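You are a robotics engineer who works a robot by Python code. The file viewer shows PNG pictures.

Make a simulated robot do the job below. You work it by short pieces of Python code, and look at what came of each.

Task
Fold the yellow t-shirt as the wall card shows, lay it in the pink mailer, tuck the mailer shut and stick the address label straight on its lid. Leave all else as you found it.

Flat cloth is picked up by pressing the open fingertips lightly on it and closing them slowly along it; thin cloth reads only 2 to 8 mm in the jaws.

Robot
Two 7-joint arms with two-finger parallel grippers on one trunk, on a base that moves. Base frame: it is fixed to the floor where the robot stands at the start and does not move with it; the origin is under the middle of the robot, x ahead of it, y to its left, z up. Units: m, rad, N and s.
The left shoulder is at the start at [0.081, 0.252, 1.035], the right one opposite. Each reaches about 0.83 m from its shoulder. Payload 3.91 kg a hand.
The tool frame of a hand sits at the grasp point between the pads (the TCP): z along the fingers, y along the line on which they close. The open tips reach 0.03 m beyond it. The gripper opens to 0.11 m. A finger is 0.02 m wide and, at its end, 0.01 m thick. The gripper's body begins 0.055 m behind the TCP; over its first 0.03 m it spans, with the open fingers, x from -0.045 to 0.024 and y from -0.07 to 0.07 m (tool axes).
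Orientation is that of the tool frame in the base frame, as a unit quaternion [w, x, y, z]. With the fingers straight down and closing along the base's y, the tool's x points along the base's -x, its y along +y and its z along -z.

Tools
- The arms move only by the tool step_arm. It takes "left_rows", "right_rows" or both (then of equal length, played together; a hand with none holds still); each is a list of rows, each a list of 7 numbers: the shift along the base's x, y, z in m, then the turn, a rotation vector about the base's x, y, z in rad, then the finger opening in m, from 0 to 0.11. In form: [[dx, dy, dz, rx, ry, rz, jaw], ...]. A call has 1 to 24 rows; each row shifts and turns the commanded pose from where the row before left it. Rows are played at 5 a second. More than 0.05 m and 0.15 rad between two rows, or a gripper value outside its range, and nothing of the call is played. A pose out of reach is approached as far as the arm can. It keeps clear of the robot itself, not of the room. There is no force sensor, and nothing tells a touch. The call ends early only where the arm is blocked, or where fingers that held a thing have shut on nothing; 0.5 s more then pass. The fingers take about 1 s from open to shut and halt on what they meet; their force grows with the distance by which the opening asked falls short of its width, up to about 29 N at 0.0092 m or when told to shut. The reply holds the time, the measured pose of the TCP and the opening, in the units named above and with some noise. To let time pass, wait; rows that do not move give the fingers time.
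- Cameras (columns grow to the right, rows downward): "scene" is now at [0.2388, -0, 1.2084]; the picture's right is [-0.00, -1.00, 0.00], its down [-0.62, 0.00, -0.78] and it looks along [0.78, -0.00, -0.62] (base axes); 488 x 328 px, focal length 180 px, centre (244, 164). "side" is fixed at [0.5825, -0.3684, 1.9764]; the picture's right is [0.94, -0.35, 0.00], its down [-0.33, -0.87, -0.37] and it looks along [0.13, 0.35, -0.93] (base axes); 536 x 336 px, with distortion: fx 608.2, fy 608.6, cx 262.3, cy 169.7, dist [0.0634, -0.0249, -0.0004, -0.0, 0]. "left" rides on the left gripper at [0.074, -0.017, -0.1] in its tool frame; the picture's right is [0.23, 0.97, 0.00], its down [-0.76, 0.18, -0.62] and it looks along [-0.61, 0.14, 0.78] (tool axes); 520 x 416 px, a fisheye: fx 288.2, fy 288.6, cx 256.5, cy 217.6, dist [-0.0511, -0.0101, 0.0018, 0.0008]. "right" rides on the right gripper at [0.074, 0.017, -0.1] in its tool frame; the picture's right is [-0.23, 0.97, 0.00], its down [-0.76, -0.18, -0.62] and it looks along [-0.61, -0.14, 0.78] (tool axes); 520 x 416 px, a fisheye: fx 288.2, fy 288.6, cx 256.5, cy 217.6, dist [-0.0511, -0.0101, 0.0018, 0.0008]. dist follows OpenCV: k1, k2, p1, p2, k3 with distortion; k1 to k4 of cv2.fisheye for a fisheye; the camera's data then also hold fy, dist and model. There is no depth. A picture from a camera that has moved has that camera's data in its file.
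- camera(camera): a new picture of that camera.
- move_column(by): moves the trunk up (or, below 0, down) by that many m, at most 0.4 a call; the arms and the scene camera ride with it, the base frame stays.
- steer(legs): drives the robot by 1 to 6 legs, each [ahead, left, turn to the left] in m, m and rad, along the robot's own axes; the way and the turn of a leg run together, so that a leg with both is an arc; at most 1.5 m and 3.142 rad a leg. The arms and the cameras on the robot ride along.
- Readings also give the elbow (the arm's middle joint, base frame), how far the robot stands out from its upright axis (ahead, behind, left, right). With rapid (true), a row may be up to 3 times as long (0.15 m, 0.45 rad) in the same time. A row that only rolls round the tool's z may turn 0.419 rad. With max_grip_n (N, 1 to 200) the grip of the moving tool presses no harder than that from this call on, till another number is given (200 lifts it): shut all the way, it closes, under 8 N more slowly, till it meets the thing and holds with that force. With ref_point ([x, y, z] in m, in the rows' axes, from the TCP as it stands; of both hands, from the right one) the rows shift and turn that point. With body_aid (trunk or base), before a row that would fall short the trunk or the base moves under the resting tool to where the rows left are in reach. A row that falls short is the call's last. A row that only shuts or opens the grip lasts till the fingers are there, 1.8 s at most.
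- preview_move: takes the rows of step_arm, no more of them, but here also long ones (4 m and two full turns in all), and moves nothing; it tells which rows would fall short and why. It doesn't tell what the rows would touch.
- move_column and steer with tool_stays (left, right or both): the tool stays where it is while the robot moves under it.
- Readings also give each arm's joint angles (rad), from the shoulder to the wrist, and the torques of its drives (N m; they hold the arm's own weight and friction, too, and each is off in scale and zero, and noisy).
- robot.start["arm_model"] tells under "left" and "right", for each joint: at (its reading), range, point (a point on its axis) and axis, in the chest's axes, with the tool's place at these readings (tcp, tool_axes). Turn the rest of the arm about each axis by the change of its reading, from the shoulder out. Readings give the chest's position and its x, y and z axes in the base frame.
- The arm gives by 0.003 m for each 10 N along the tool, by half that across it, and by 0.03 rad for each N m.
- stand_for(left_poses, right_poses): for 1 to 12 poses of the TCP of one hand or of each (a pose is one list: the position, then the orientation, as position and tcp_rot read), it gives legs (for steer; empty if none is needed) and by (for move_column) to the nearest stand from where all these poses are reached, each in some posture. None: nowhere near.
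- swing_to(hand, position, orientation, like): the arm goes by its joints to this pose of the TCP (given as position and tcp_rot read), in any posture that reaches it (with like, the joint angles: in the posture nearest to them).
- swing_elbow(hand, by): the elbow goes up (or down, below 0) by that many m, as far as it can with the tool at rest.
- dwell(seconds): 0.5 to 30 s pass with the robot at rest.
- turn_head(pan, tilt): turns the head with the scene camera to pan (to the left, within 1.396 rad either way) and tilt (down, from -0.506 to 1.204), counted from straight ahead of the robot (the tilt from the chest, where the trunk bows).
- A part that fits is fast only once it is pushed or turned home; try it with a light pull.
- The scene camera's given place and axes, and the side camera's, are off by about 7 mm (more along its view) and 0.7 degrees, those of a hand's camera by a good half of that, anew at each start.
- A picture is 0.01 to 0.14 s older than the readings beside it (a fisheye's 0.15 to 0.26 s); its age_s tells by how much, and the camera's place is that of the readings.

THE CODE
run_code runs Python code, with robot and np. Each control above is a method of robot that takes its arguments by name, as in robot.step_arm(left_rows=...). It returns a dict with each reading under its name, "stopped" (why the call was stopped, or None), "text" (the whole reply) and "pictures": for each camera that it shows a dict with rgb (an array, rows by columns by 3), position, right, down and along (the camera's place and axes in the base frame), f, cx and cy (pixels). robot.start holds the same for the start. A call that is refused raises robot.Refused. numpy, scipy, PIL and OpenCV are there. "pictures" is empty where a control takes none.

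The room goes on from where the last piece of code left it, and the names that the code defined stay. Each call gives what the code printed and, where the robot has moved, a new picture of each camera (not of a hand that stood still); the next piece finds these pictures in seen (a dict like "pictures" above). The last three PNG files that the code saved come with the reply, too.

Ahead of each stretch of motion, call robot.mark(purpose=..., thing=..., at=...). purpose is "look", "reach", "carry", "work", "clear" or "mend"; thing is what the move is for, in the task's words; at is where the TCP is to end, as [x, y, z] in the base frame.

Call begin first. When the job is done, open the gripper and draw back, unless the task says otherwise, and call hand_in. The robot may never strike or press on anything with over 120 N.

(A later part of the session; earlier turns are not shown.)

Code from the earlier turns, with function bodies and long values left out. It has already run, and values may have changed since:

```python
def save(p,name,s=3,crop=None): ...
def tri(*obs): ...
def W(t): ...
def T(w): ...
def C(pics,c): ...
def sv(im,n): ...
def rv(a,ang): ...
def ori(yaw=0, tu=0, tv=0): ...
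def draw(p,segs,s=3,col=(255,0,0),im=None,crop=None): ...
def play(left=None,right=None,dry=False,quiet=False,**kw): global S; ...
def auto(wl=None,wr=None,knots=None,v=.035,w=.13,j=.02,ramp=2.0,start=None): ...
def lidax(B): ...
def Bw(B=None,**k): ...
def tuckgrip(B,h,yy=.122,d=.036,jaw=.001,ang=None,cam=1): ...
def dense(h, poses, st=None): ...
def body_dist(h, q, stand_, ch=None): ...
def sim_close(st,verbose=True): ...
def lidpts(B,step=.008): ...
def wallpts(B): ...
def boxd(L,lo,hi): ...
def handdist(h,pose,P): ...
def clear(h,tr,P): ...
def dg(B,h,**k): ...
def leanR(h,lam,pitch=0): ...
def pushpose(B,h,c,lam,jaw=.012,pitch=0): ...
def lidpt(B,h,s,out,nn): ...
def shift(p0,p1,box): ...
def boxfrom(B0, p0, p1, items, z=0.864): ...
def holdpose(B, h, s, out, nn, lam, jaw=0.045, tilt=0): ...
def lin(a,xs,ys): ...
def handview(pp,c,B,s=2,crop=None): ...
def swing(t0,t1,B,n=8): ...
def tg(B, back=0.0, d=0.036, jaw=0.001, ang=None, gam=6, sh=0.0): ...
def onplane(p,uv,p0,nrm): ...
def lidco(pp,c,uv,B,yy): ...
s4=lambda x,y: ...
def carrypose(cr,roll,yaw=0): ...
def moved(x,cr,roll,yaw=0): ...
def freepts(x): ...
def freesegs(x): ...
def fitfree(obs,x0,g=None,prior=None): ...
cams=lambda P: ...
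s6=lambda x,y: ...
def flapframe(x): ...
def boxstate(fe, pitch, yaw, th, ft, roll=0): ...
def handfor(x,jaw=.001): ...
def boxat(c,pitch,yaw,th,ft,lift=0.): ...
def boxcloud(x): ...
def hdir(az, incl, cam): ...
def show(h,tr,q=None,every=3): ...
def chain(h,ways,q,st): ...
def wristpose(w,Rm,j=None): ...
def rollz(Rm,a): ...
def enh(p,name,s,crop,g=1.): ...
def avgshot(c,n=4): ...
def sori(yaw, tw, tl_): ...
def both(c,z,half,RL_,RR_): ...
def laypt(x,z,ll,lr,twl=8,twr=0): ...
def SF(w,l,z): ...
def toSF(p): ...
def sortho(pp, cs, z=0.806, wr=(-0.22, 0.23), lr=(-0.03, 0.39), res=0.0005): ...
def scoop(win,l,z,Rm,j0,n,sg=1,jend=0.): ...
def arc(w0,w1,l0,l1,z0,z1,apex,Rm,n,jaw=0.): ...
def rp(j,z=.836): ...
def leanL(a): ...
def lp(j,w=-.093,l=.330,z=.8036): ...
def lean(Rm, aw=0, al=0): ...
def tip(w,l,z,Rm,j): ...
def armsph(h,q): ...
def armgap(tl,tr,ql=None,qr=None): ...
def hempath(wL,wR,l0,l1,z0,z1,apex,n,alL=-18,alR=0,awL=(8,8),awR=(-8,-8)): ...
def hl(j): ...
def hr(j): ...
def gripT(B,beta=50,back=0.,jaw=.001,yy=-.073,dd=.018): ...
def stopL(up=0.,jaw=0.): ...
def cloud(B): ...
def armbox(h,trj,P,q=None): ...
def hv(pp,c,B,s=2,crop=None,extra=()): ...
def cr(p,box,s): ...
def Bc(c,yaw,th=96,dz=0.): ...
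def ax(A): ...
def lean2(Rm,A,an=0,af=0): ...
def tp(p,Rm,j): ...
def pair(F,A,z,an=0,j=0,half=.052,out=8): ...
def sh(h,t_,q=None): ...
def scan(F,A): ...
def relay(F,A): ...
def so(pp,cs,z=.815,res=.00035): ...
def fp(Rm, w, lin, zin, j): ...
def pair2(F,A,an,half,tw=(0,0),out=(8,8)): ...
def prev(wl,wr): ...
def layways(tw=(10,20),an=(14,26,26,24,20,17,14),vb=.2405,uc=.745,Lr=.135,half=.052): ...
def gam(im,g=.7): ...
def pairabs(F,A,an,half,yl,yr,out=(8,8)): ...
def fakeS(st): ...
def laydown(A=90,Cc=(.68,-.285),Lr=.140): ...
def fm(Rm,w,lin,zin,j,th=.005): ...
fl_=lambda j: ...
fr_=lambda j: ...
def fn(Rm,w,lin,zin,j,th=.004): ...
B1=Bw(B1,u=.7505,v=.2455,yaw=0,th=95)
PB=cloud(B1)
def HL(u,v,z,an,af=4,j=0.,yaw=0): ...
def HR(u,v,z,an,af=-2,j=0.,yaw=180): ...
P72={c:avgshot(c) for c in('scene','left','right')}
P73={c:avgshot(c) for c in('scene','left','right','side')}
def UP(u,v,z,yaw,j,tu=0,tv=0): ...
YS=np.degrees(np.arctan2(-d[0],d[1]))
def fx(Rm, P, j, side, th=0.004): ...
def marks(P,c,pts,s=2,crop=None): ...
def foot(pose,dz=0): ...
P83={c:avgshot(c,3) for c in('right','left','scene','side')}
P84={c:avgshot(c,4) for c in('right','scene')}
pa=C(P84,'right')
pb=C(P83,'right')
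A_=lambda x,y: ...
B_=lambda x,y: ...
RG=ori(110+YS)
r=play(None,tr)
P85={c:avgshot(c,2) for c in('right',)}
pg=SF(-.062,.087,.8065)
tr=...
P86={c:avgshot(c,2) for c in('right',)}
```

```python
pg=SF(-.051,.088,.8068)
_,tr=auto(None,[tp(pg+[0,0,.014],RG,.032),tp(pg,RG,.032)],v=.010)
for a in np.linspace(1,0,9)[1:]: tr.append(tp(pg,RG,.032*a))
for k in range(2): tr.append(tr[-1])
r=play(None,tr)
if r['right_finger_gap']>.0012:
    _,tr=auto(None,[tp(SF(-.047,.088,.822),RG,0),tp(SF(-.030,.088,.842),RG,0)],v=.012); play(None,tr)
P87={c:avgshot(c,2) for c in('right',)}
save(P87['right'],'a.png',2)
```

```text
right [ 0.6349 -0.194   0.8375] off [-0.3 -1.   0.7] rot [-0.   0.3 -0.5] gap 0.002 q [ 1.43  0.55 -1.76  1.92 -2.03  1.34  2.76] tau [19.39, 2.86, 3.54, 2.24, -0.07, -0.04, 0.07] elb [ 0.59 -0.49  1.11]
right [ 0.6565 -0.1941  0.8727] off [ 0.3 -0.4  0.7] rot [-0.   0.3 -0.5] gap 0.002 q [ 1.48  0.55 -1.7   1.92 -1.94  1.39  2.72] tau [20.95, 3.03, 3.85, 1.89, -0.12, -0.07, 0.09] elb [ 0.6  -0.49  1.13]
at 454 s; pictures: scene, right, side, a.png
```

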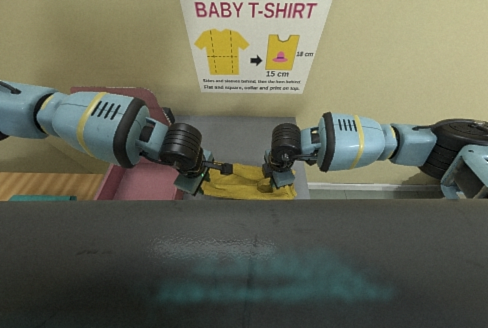

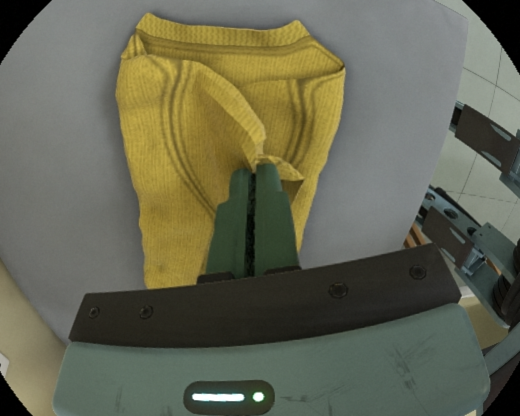

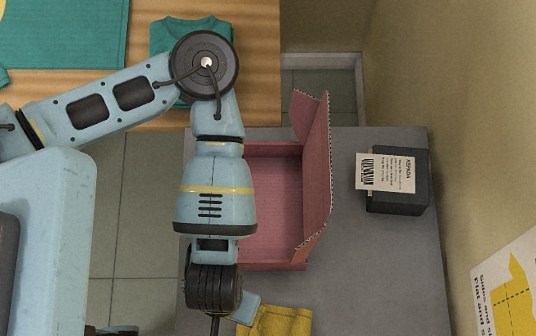

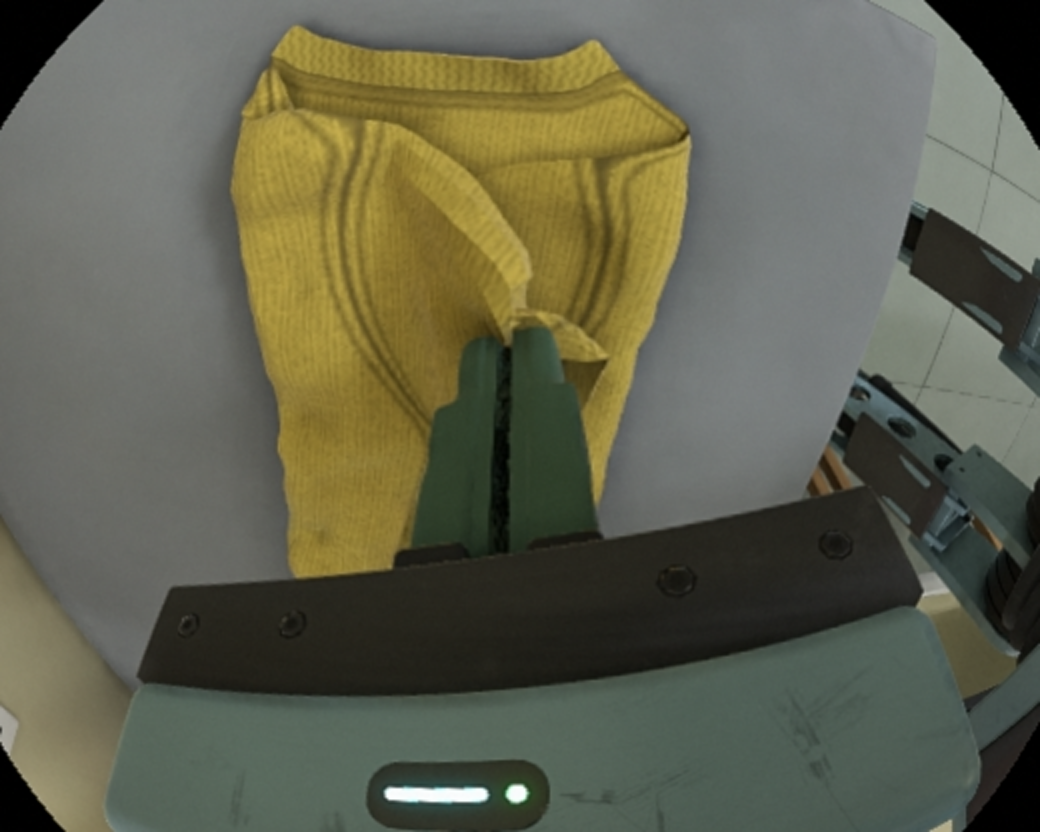

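```python
RG2=ori(104+YS)
_,tr=auto(None,[tp(SF(.015,.088,.870),RG,0),tp(SF(.06,.088,.874),RG2,0),tp(SF(.085,.088,.866),RG2,0)],v=.02); qr=sh('right',tr); play(None,tr)
P88={c:avgshot(c,2) for c in('right','left')}
save(P88['right'],'a.png',2)
sv(sortho(P88,['right','left'],z=.808,wr=(-.12,.16),lr=(-.03,.37),res=.0005),'c.png')
```

```text
right 9 err 0.0001 mg 0.30 (row 0 j7) step 0.07 q [ 1.55  0.45 -1.62  1.51 -1.81  1.39  2.48]
right [ 0.7713 -0.1988  0.897 ] off [ 0.2 -1.5  1. ] rot [-0.   0.2 -0.2] gap 0.002 q [ 1.55  0.45 -1.62  1.51 -1.8   1.39  2.48] tau [24.26, 2.98, 4.1, 1.26, -0.17, -0.14, 0.15] elb [ 0.61 -0.46  1.15]
at 457 s; pictures: scene, right, side, a.png, c.png
```

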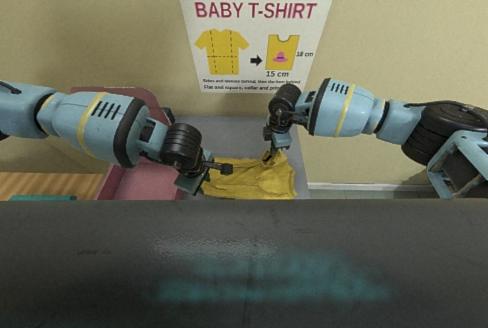

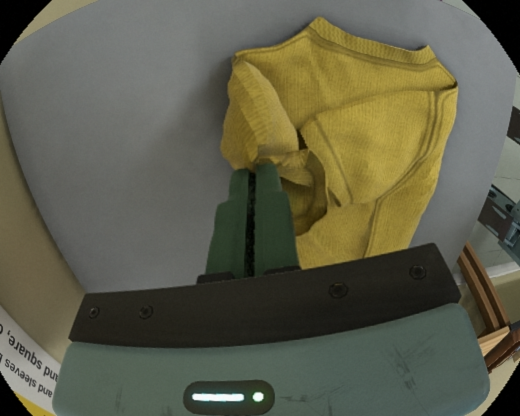

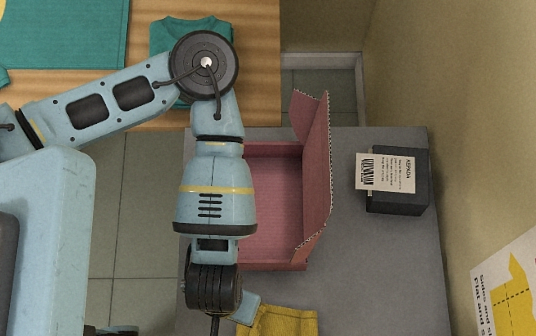

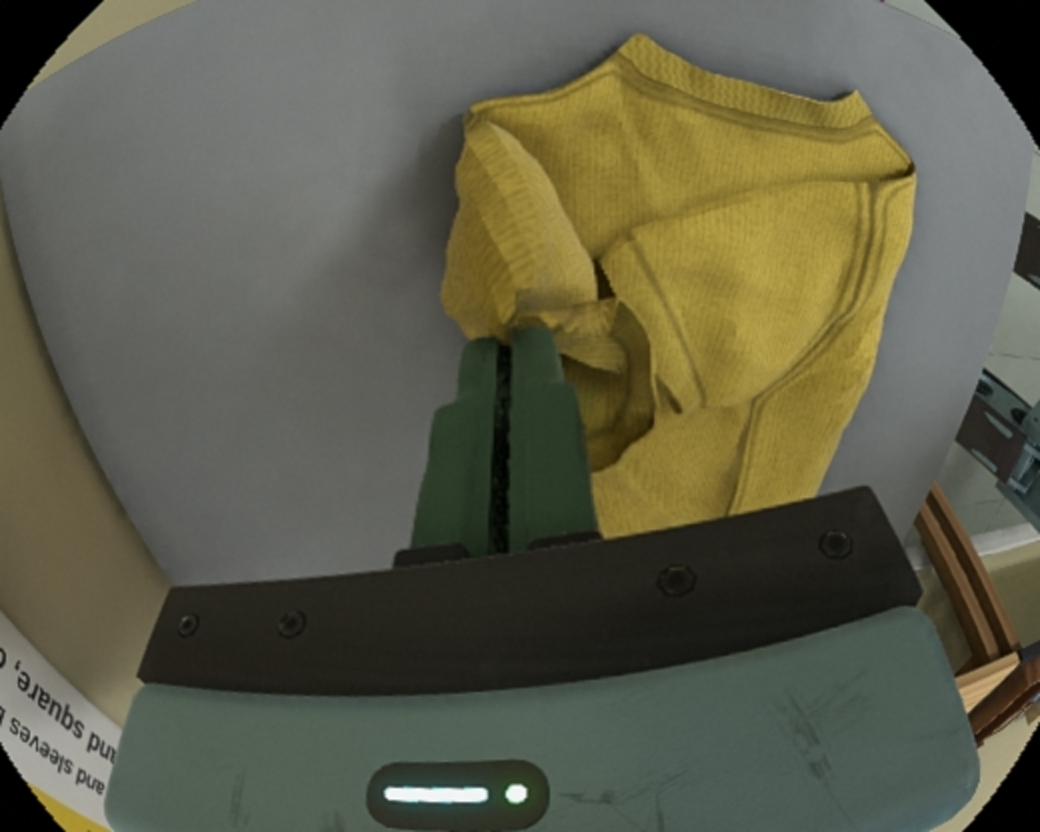

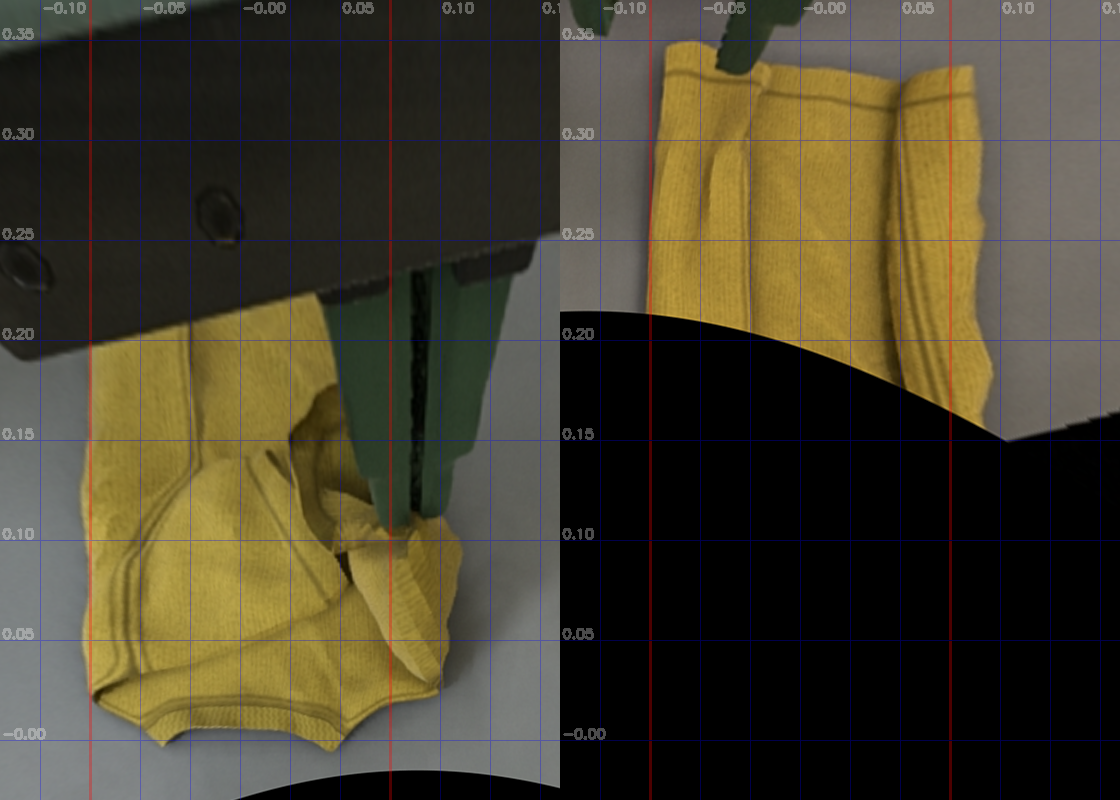

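```python
_,tr=auto(None,[tp(SF(.055,.086,.862),RG2,0),tp(SF(.022,.085,.844),RG2,0),tp(SF(-.002,.085,.826),RG2,0)],v=.014); qr=sh('right',tr); play(None,tr)
P89={c:avgshot(c,2) for c in('right','left')}
save(P89['right'],'a.png',2)
sv(sortho(P89,['right','left'],z=.808,wr=(-.12,.16),lr=(-.03,.37),res=.0005),'c.png')
```

```text
right 9 err 0.0001 mg 0.29 (row 8 j7) step 0.05 q [ 1.45  0.53 -1.68  1.8  -1.95  1.36  2.72]
right [ 0.6841 -0.1986  0.8566] off [ 0.  -1.   0.6] rot [ 0.1  0.5 -0.2] gap 0.002 q [ 1.47  0.53 -1.7   1.79 -1.93  1.35  2.72] tau [21.45, 3.3, 4.06, 1.83, -0.09, -0.14, 0.12] elb [ 0.6  -0.48  1.13]
at 459 s; pictures: scene, right, side, a.png, c.png
```

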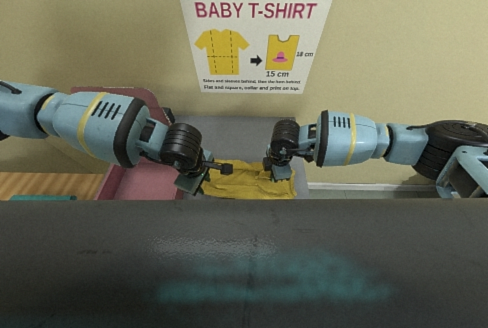

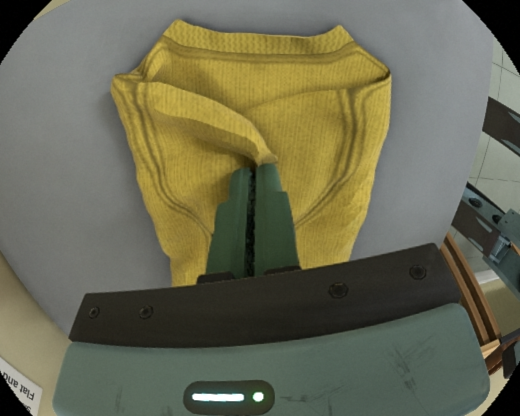

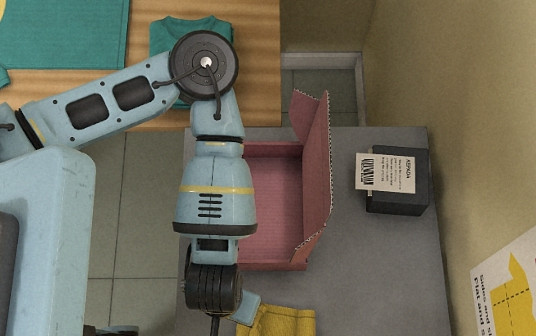

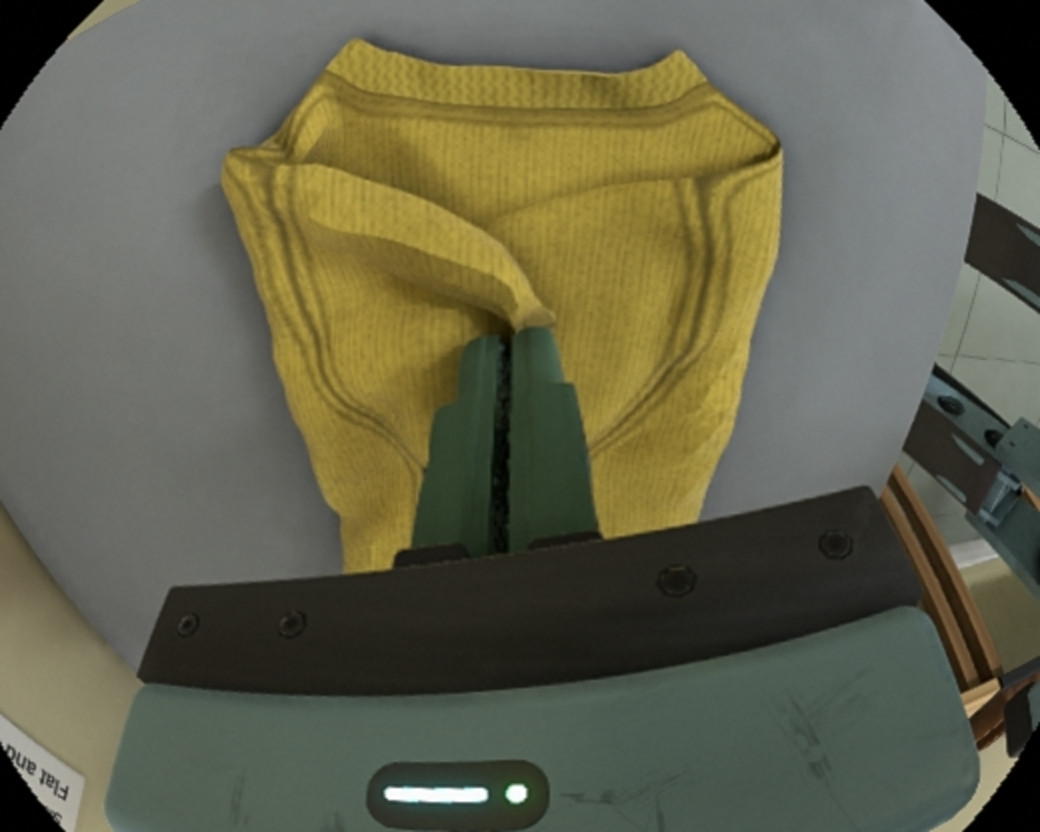

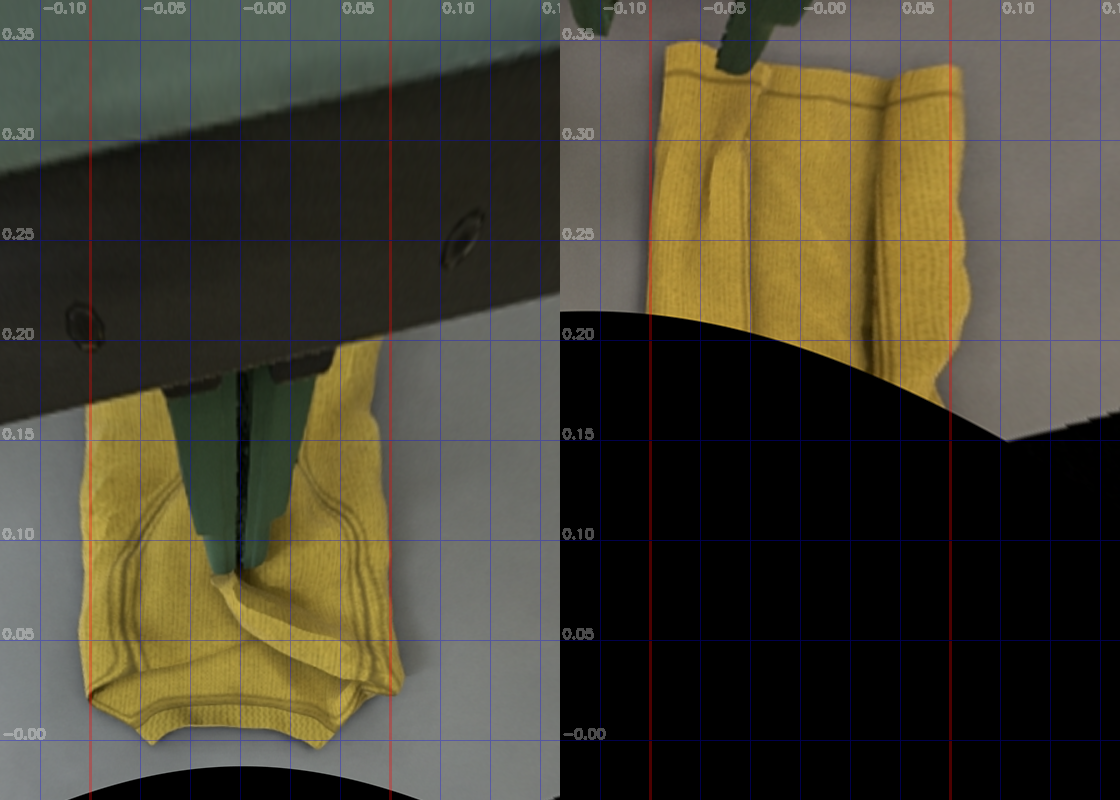

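```python
wr=[tp(SF(-.005,.085,.823),RG2,0),tp(SF(-.005,.085,.824),RG2,.016),tp(SF(-.005,.086,.855),RG2,.02),UP(.715,-.175,.935,122,.05)]
_,tr=auto(None,wr,v=.018,j=.008); qr=sh('right',tr)
robot.mark(purpose='clear',thing='yellow t-shirt, far sleeve',at=[float(x) for x in W(wr[-1][0])])
play(None,tr)
P90={c:avgshot(c,3) for c in('right','left','scene','side')}
save(P90['right'],'a.png',2)
sv(sortho(P90,['right','left'],z=.810,wr=(-.12,.14),lr=(-.03,.37),res=.0005),'c.png')
```

```text
right 10 err 0.0001 mg 0.27 (row 4 j7) step 0.10 q [ 1.59  0.47 -1.6   1.76 -1.8   1.47  2.34]
right [ 0.715  -0.1756  0.9355] off [-0.  -0.6  0.5] rot [ 0.   0.4 -0.2] gap 0.0503 q [ 1.62  0.47 -1.65  1.75 -1.76  1.44  2.35] tau [23.67, 2.54, 4.19, 0.7, -0.11, -0.02, 0.14] elb [ 0.62 -0.46  1.17]
at 463 s; pictures: scene, right, side, a.png, c.png
```

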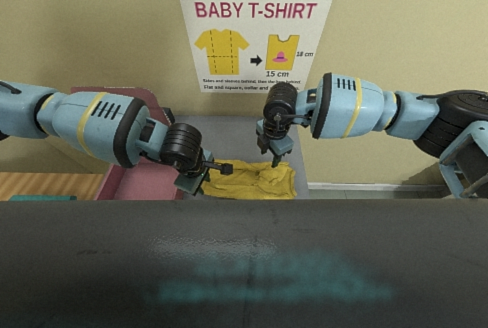

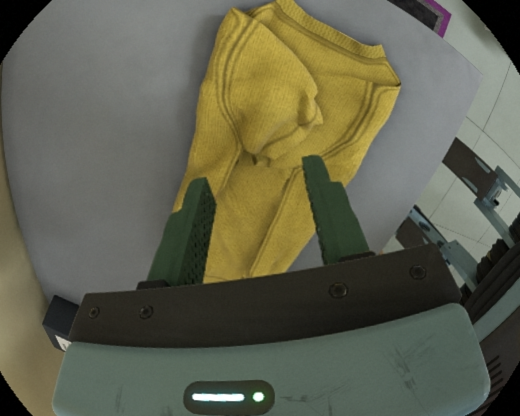

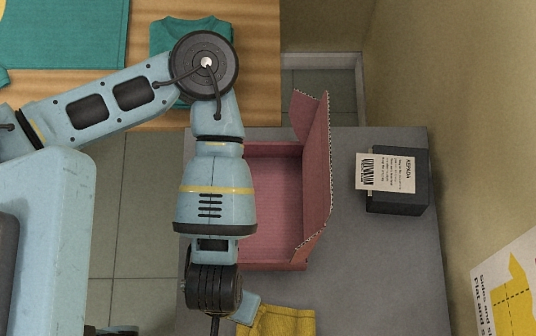

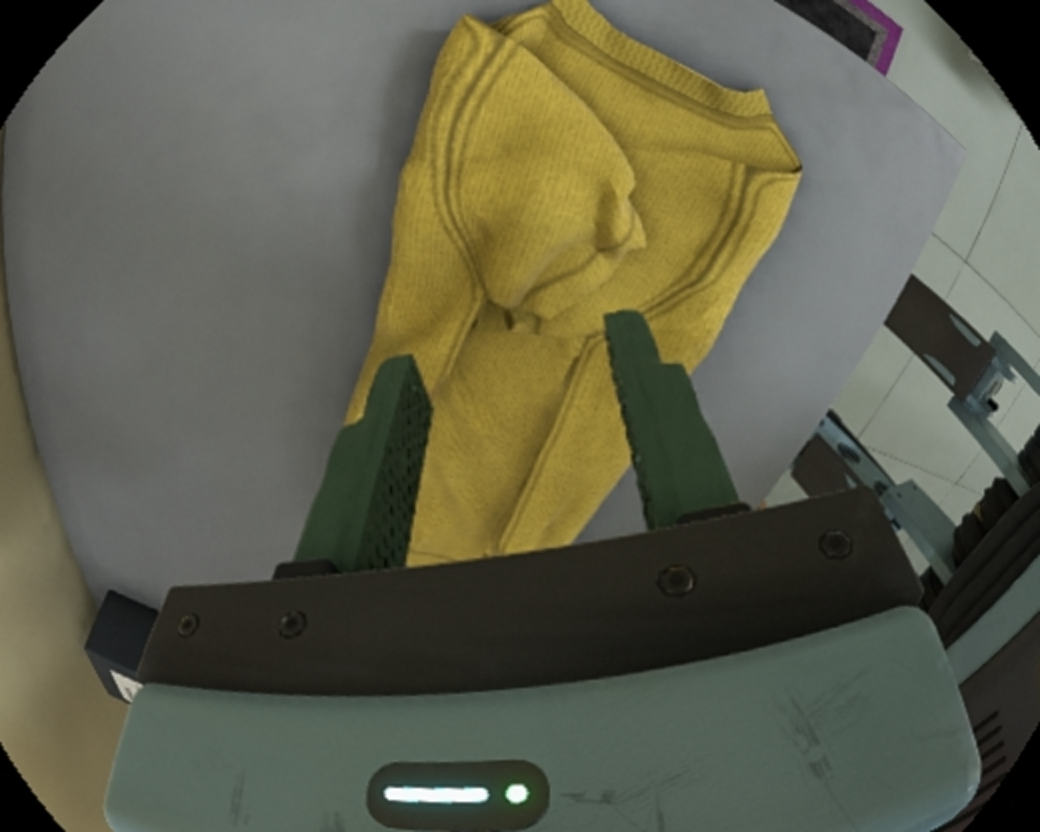

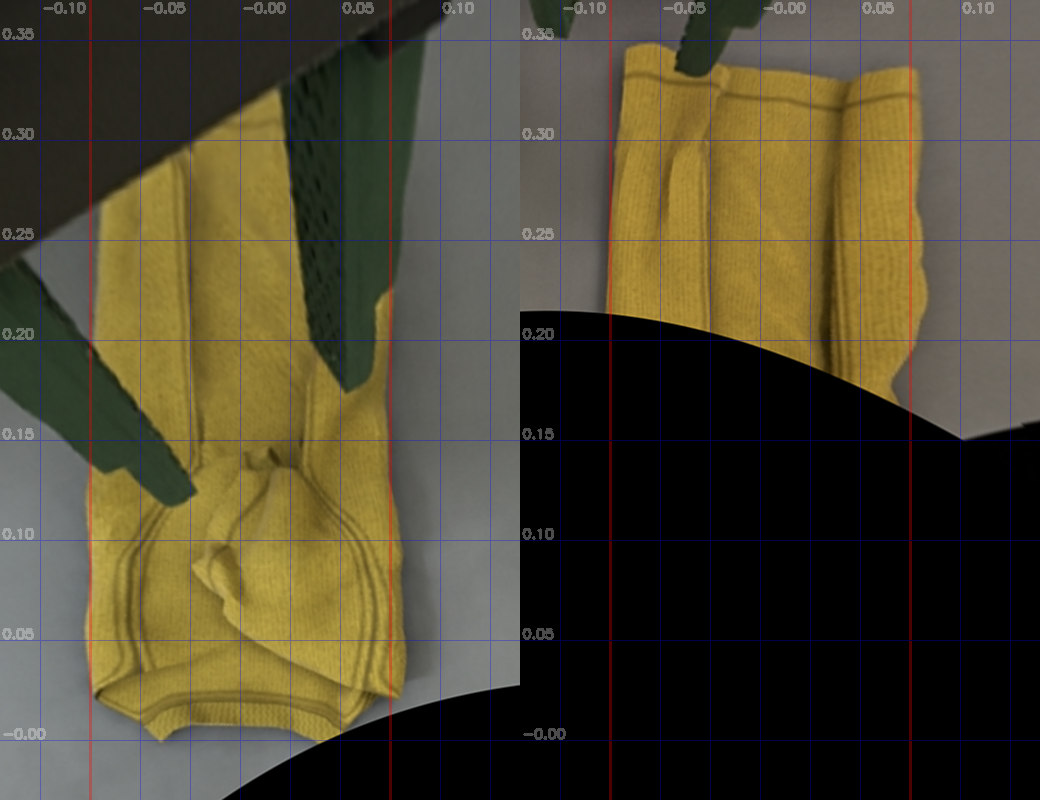

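```python
sv(cr(P90['right'],(190,0,410,200),5),'a.png'); sv(cr(P90['scene'],(195,150,305,205),10),'b.png'); sv(cr(P90['side'],(220,280,340,336),8),'c.png')
```

```text
at 463 s; pictures: a.png, b.png, c.png
```

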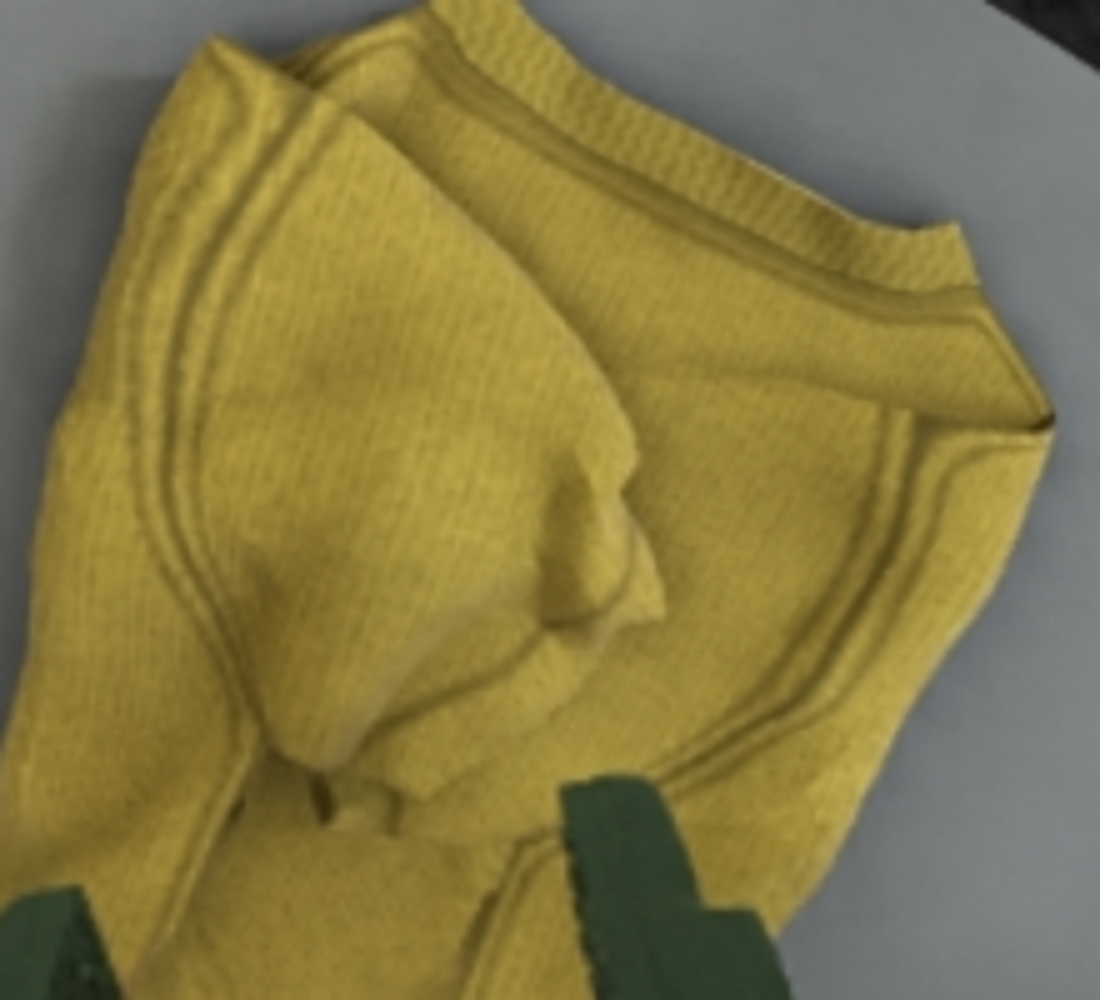

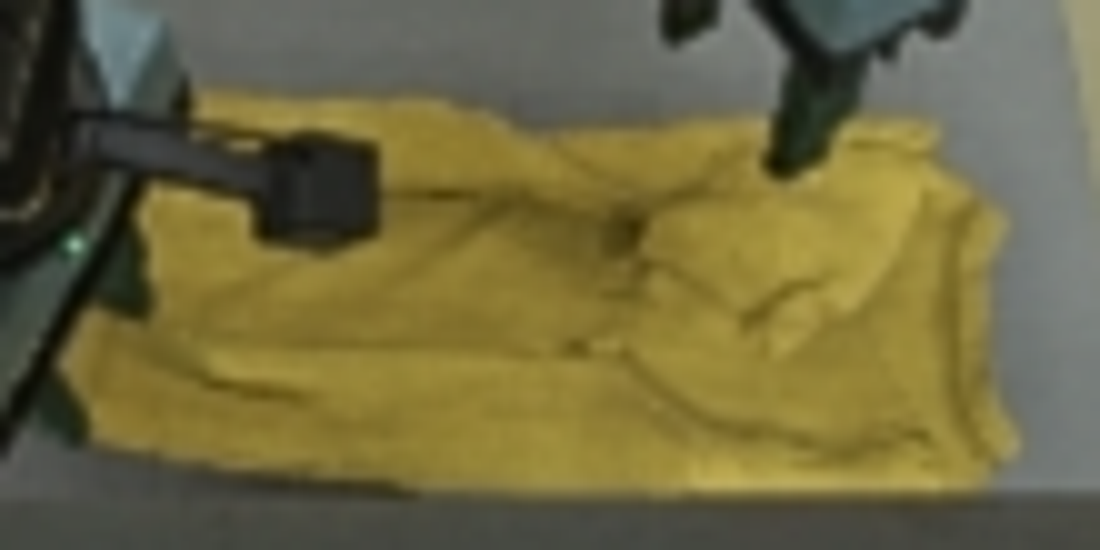

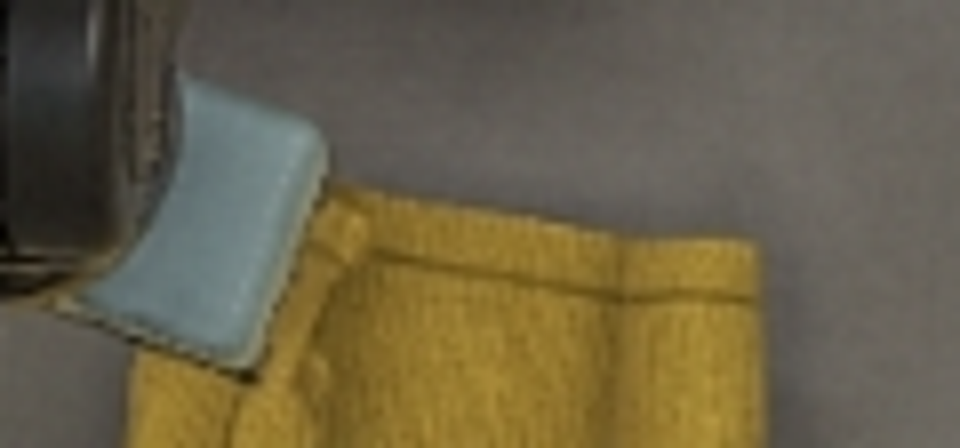

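```python
for yaw in (0,10,20,30):
  for out in (4,8,14):
    for an in (0,4):
        Rm=lean2(ori(180+YS+yaw),90,an,-out); ps=fn(Rm,.059,.303,.8027,.044)
        wrist=ps[0]-.19*Rm[:,2]
        print(yaw,out,an,handdist('right',ps,PB),'reach %.3f'%np.linalg.norm(wrist-[.313,-.35,1.231]))
sv(draw(C(P90,'side'),[W(p) for p in PB[::7]],s=5,crop=(190,70,350,300)),'a.png')
```

```text
0 4 0 [0.1023 0.0403 0.0239 0.1055] reach 0.635
0 4 4 [0.1024 0.0421 0.0301 0.1156] reach 0.625
0 8 0 [0.1023 0.0403 0.0236 0.1111] reach 0.646
0 8 4 [0.1024 0.0421 0.03   0.1205] reach 0.637
0 14 0 [0.1023 0.0403 0.0231 0.1205] reach 0.664
0 14 4 [0.1025 0.0422 0.0298 0.1288] reach 0.655
10 4 0 [0.1017 0.0398 0.0235 0.0968] reach 0.632
10 4 4 [0.1016 0.0415 0.0297 0.1069] reach 0.622
10 8 0 [0.1017 0.04   0.0245 0.1026] reach 0.643
10 8 4 [0.1016 0.0416 0.0306 0.1119] reach 0.634
10 14 0 [0.1017 0.0403 0.0259 0.1123] reach 0.661
10 14 4 [0.1015 0.0418 0.0319 0.1205] reach 0.652
20 4 0 [0.0999 0.0403 0.0196 0.0879] reach 0.629
20 4 4 [0.0999 0.0421 0.0275 0.0979] reach 0.619
20 8 0 [0.1    0.0403 0.0219 0.0938] reach 0.640
20 8 4 [0.0999 0.0421 0.0278 0.1031] reach 0.630
20 14 0 [0.1    0.0403 0.0247 0.1038] reach 0.658
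20 14 4 [0.0998 0.0422 0.0303 0.1119] reach 0.649
30 4 0 [0.0981 0.0428 0.0165 0.0776] reach 0.625
30 4 4 [0.0983 0.0446 0.0249 0.0843] reach 0.615
30 8 0 [0.0982 0.0428 0.0168 0.0845] reach 0.636
30 8 4 [0.0982 0.0448 0.0249 0.0906] reach 0.627
30 14 0 [0.0983 0.0428 0.0222 0.0949] reach 0.654
30 14 4 [0.0982 0.0451 0.0292 0.1   ] reach 0.645
at 463 s; pictures: a.png
```

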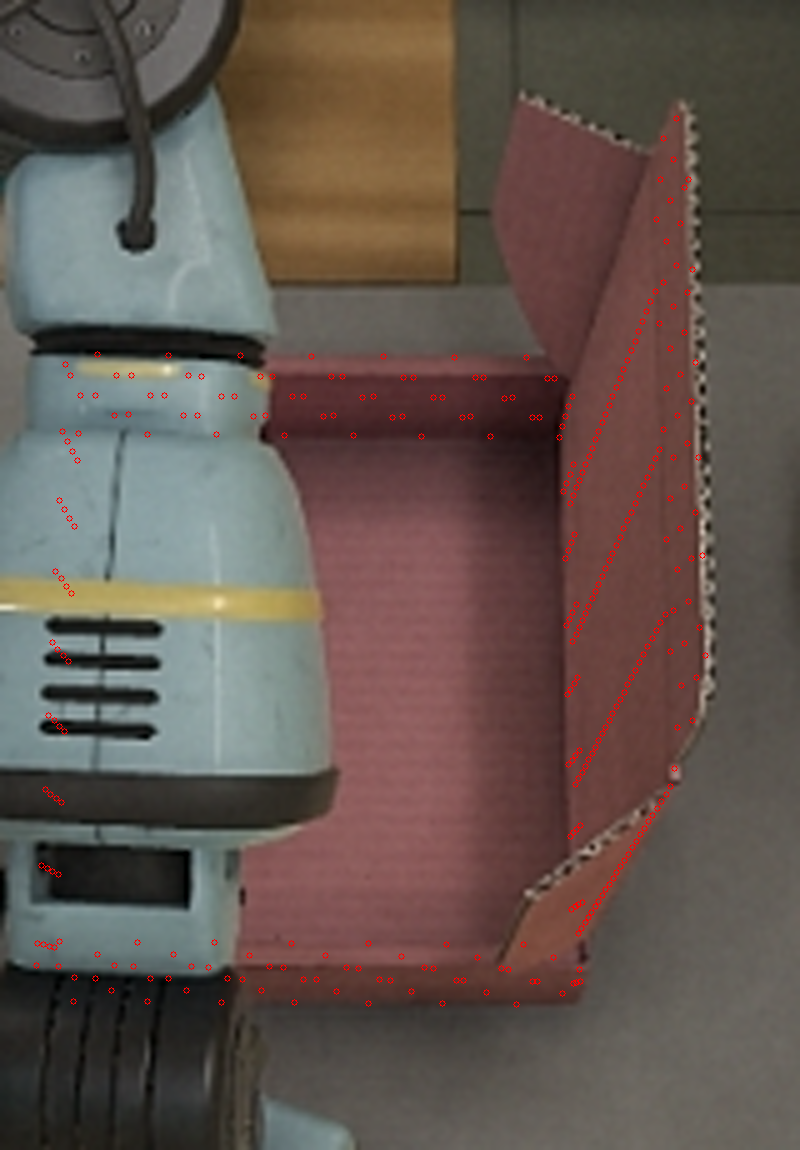

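```python
def cloudF(B):
    P,Pd=lidpts(B); return np.vstack([P,wallpts(B),Pd['left'],Pd['right']])
print(B1)
PB=cloudF(B1); Pd=lidpts(B1)[1]
print(Pd['right'][:,1].min(),Pd['right'][np.argmin(Pd['right'][:,1])])
for yaw in (0,10,20,30):
  for out in (4,8,14):
    for an in (0,4):
        Rm=lean2(ori(180+YS+yaw),90,an,-out); ps=fn(Rm,.059,.303,.8027,.044)
        print(yaw,out,an,handdist('right',ps,PB))
im=draw(C(P90,'side'),[W(p) for p in np.vstack([Pd['right'],Pd['left']])[9::10]],s=5,crop=(190,70,350,300)); sv(im,'a.png')
sv(draw(C(P73,'right'),[W(p) for p in Pd['right'][9::10]],s=2),'b.png'); sv(draw(C(P72,'right'),[W(p) for p in Pd['right'][9::10]],s=4,crop=(20,40,260,240)),'c.png')
```

```text
{'u': 0.7505, 'v': 0.2455, 'z': 0.864, 'yaw': 0, 'a': 0.111, 'Lp': 0.199, 't': 0.056, 'd': 0.055, 'th': 95, 'fl': 50, 'fr': 50, 'ft': 0, 'wo': 0.1245, 'wi': 0.1155, 'D': 0.2015}
0.09914668146724034 [0.7158 0.0991 0.9504]
0 4 0 [ 0.0959  0.04   -0.0069  0.1023]
0 4 4 [ 0.1016  0.0421 -0.0018  0.1109]
0 8 0 [ 0.0975  0.0403 -0.0029  0.1096]
0 8 4 [0.1024 0.0421 0.0019 0.118 ]
0 14 0 [0.1005 0.0403 0.0035 0.1203]
0 14 4 [0.1025 0.0422 0.0088 0.1282]
10 4 0 [ 0.0978  0.0383 -0.0055  0.0943]
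10 4 4 [0.1016 0.0415 0.0044 0.1029]
10 8 0 [ 0.0993  0.04   -0.004   0.1016]
10 8 4 [0.1016 0.0416 0.0058 0.11  ]
10 14 0 [0.1017 0.0403 0.0014 0.1123]
10 14 4 [0.1015 0.0418 0.0087 0.1203]
20 4 0 [ 0.0994  0.0392 -0.0009  0.0857]
20 4 4 [0.0999 0.0421 0.0086 0.0943]
20 8 0 [0.1    0.0403 0.0023 0.093 ]
20 8 4 [0.0999 0.0421 0.0115 0.1014]
20 14 0 [0.1    0.0403 0.0068 0.1038]
20 14 4 [0.0998 0.0422 0.0157 0.1117]
30 4 0 [0.0981 0.0383 0.001  0.0769]
30 4 4 [0.0983 0.0429 0.0097 0.0843]
30 8 0 [0.0982 0.04   0.0058 0.0842]
30 8 4 [0.0982 0.0448 0.014  0.0905]
30 14 0 [0.0983 0.0428 0.0124 0.0949]
30 14 4 [0.0982 0.0451 0.0187 0.1   ]
at 463 s; pictures: a.png, b.png, c.png
```

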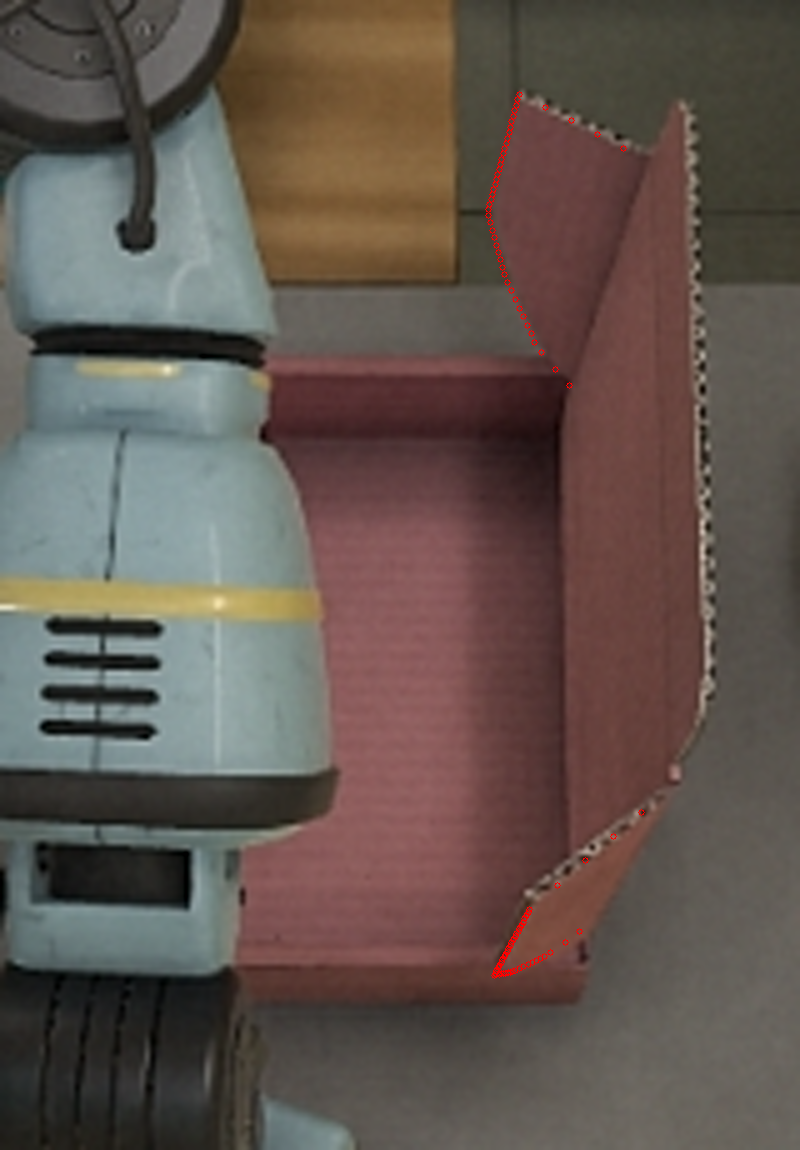

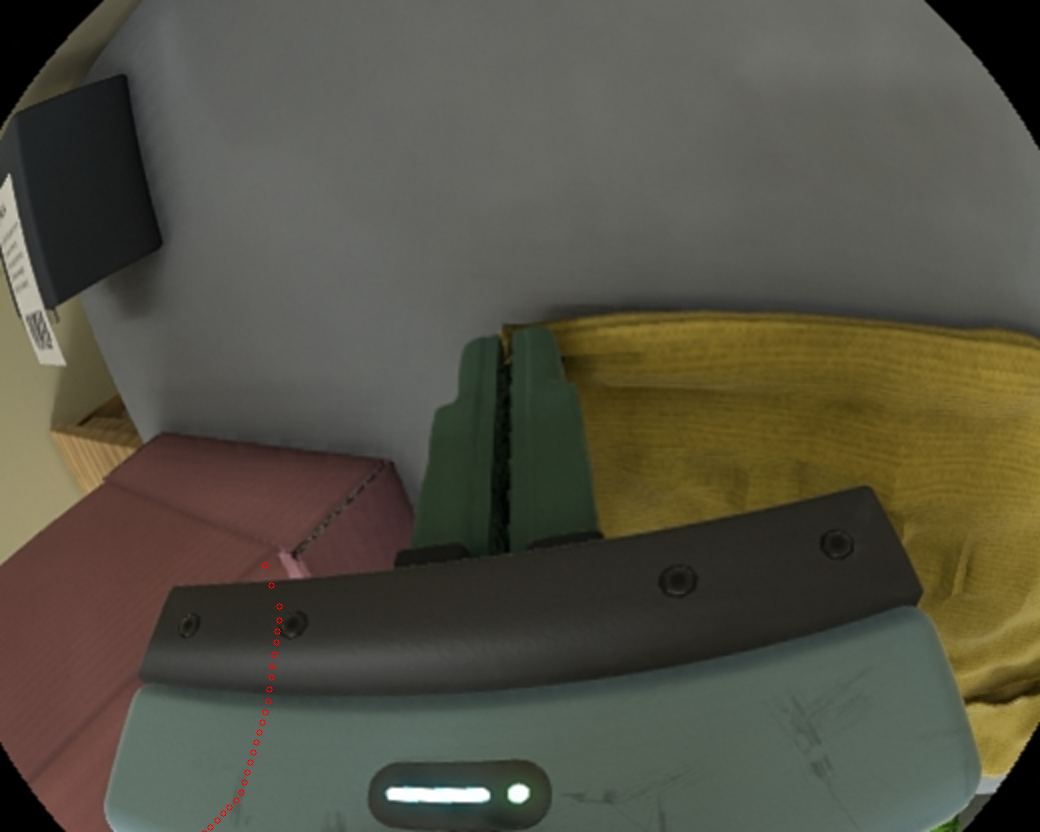

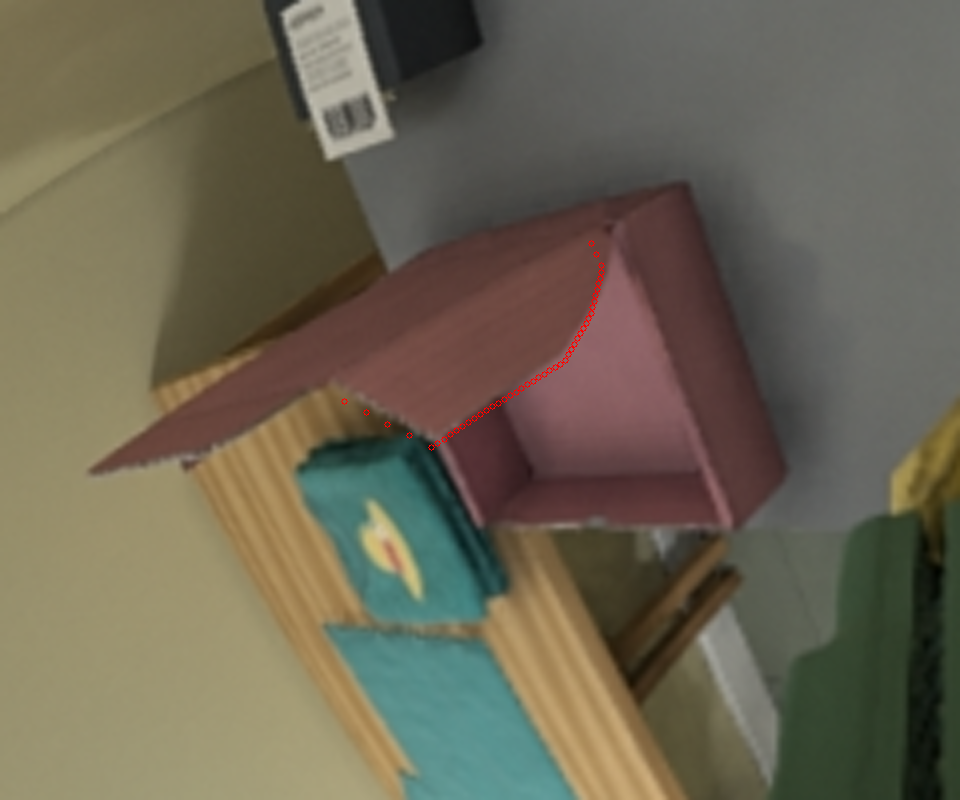

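```python
LID=PB
def gp(P,yaw,tilt,j,side=-1,th=.004,roll=0):
    # closing axis = ori(yaw)'s y; hand leans about it by tilt (fingers toward the tool's back); finger on 'side' of y has its inner tip edge at P
    Rm=ori(yaw)@rv([0,1,0],np.radians(-tilt))@rv([1,0,0],np.radians(roll)); y=Rm[:,1]
    return tp(np.array(P,float)-side*y*max(j,th)/2,Rm,j)
print(ori(180),ori(150))
for yaw in (-20,-30,-40,-50,-60):
  for tilt in (0,8,14,20):
        ps=gp(SF(.052,.307,.8027),180+YS+yaw,tilt,.046,+1)
        wrist=ps[0]-.19*ps[1][:,2]
        print(yaw,tilt,ps[0].round(3),handdist('right',ps,PB),'wrist',wrist.round(3),'reach %.3f'%np.linalg.norm(wrist-[.313,-.35,1.231]))
```

```text
[[ 1. -0.  0.]
 [-0. -1.  0.]
 [ 0.  0. -1.]] [[ 0.866 -0.5    0.   ]
 [-0.5   -0.866  0.   ]
 [ 0.     0.    -1.   ]]
-20 0 [0.754 0.044 0.833] [ 0.0863  0.0355 -0.0062  0.1002] wrist [0.754 0.044 1.023] reach 0.627
-20 8 [0.758 0.042 0.832] [0.0924 0.0372 0.0056 0.1204] wrist [0.782 0.033 1.021] reach 0.641
-20 14 [0.76  0.041 0.832] [0.0948 0.0386 0.0162 0.1349] wrist [0.803 0.024 1.016] reach 0.653
-20 20 [0.763 0.04  0.831] [0.0949 0.0401 0.0247 0.1486] wrist [0.823 0.016 1.009] reach 0.666
-30 0 [0.757 0.042 0.833] [0.0848 0.042  0.0011 0.1054] wrist [0.757 0.042 1.023] reach 0.628
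-30 8 [0.761 0.04  0.832] [0.0925 0.0445 0.0182 0.1272] wrist [0.783 0.026 1.021] reach 0.638
-30 14 [0.763 0.038 0.832] [0.0933 0.0464 0.0296 0.1428] wrist [0.802 0.014 1.016] reach 0.647
-30 20 [0.766 0.037 0.831] [0.0935 0.0482 0.0391 0.1575] wrist [0.821 0.002 1.009] reach 0.657
-40 0 [0.76  0.04  0.833] [0.0835 0.0514 0.0106 0.1096] wrist [0.76  0.04  1.023] reach 0.629
-40 8 [0.764 0.037 0.832] [0.0918 0.0542 0.0331 0.1321] wrist [0.783 0.019 1.021] reach 0.634
-40 14 [0.766 0.035 0.832] [0.0919 0.0553 0.0453 0.1482] wrist [0.8   0.004 1.016] reach 0.639
-40 20 [0.768 0.033 0.831] [0.0922 0.0556 0.055  0.1635] wrist [ 0.817 -0.01   1.009] reach 0.646
-50 0 [0.763 0.037 0.833] [0.0825 0.0621 0.0146 0.113 ] wrist [0.763 0.037 1.023] reach 0.629
-50 8 [0.766 0.034 0.832] [0.0906 0.064  0.0452 0.1358] wrist [0.782 0.013 1.021] reach 0.629
-50 14 [0.768 0.031 0.832] [0.0908 0.0642 0.0587 0.152 ] wrist [ 0.796 -0.005  1.016] reach 0.631
-50 20 [0.77  0.029 0.831] [0.091  0.0645 0.0685 0.1674] wrist [ 0.81  -0.022  1.009] reach 0.635
-60 0 [0.765 0.033 0.833] [0.0818 0.0725 0.0186 0.1155] wrist [0.765 0.033 1.023] reach 0.629
-60 8 [0.767 0.03  0.832] [0.0897 0.0736 0.0492 0.1383] wrist [0.78  0.006 1.021] reach 0.624
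-60 14 [0.769 0.027 0.832] [0.0899 0.0738 0.0629 0.1546] wrist [ 0.79  -0.013  1.016] reach 0.622
-60 20 [0.77  0.024 0.831] [0.0902 0.0741 0.074  0.17  ] wrist [ 0.801 -0.033  1.009] reach 0.623
at 463 s; pictures: none, as the robot has not moved
```

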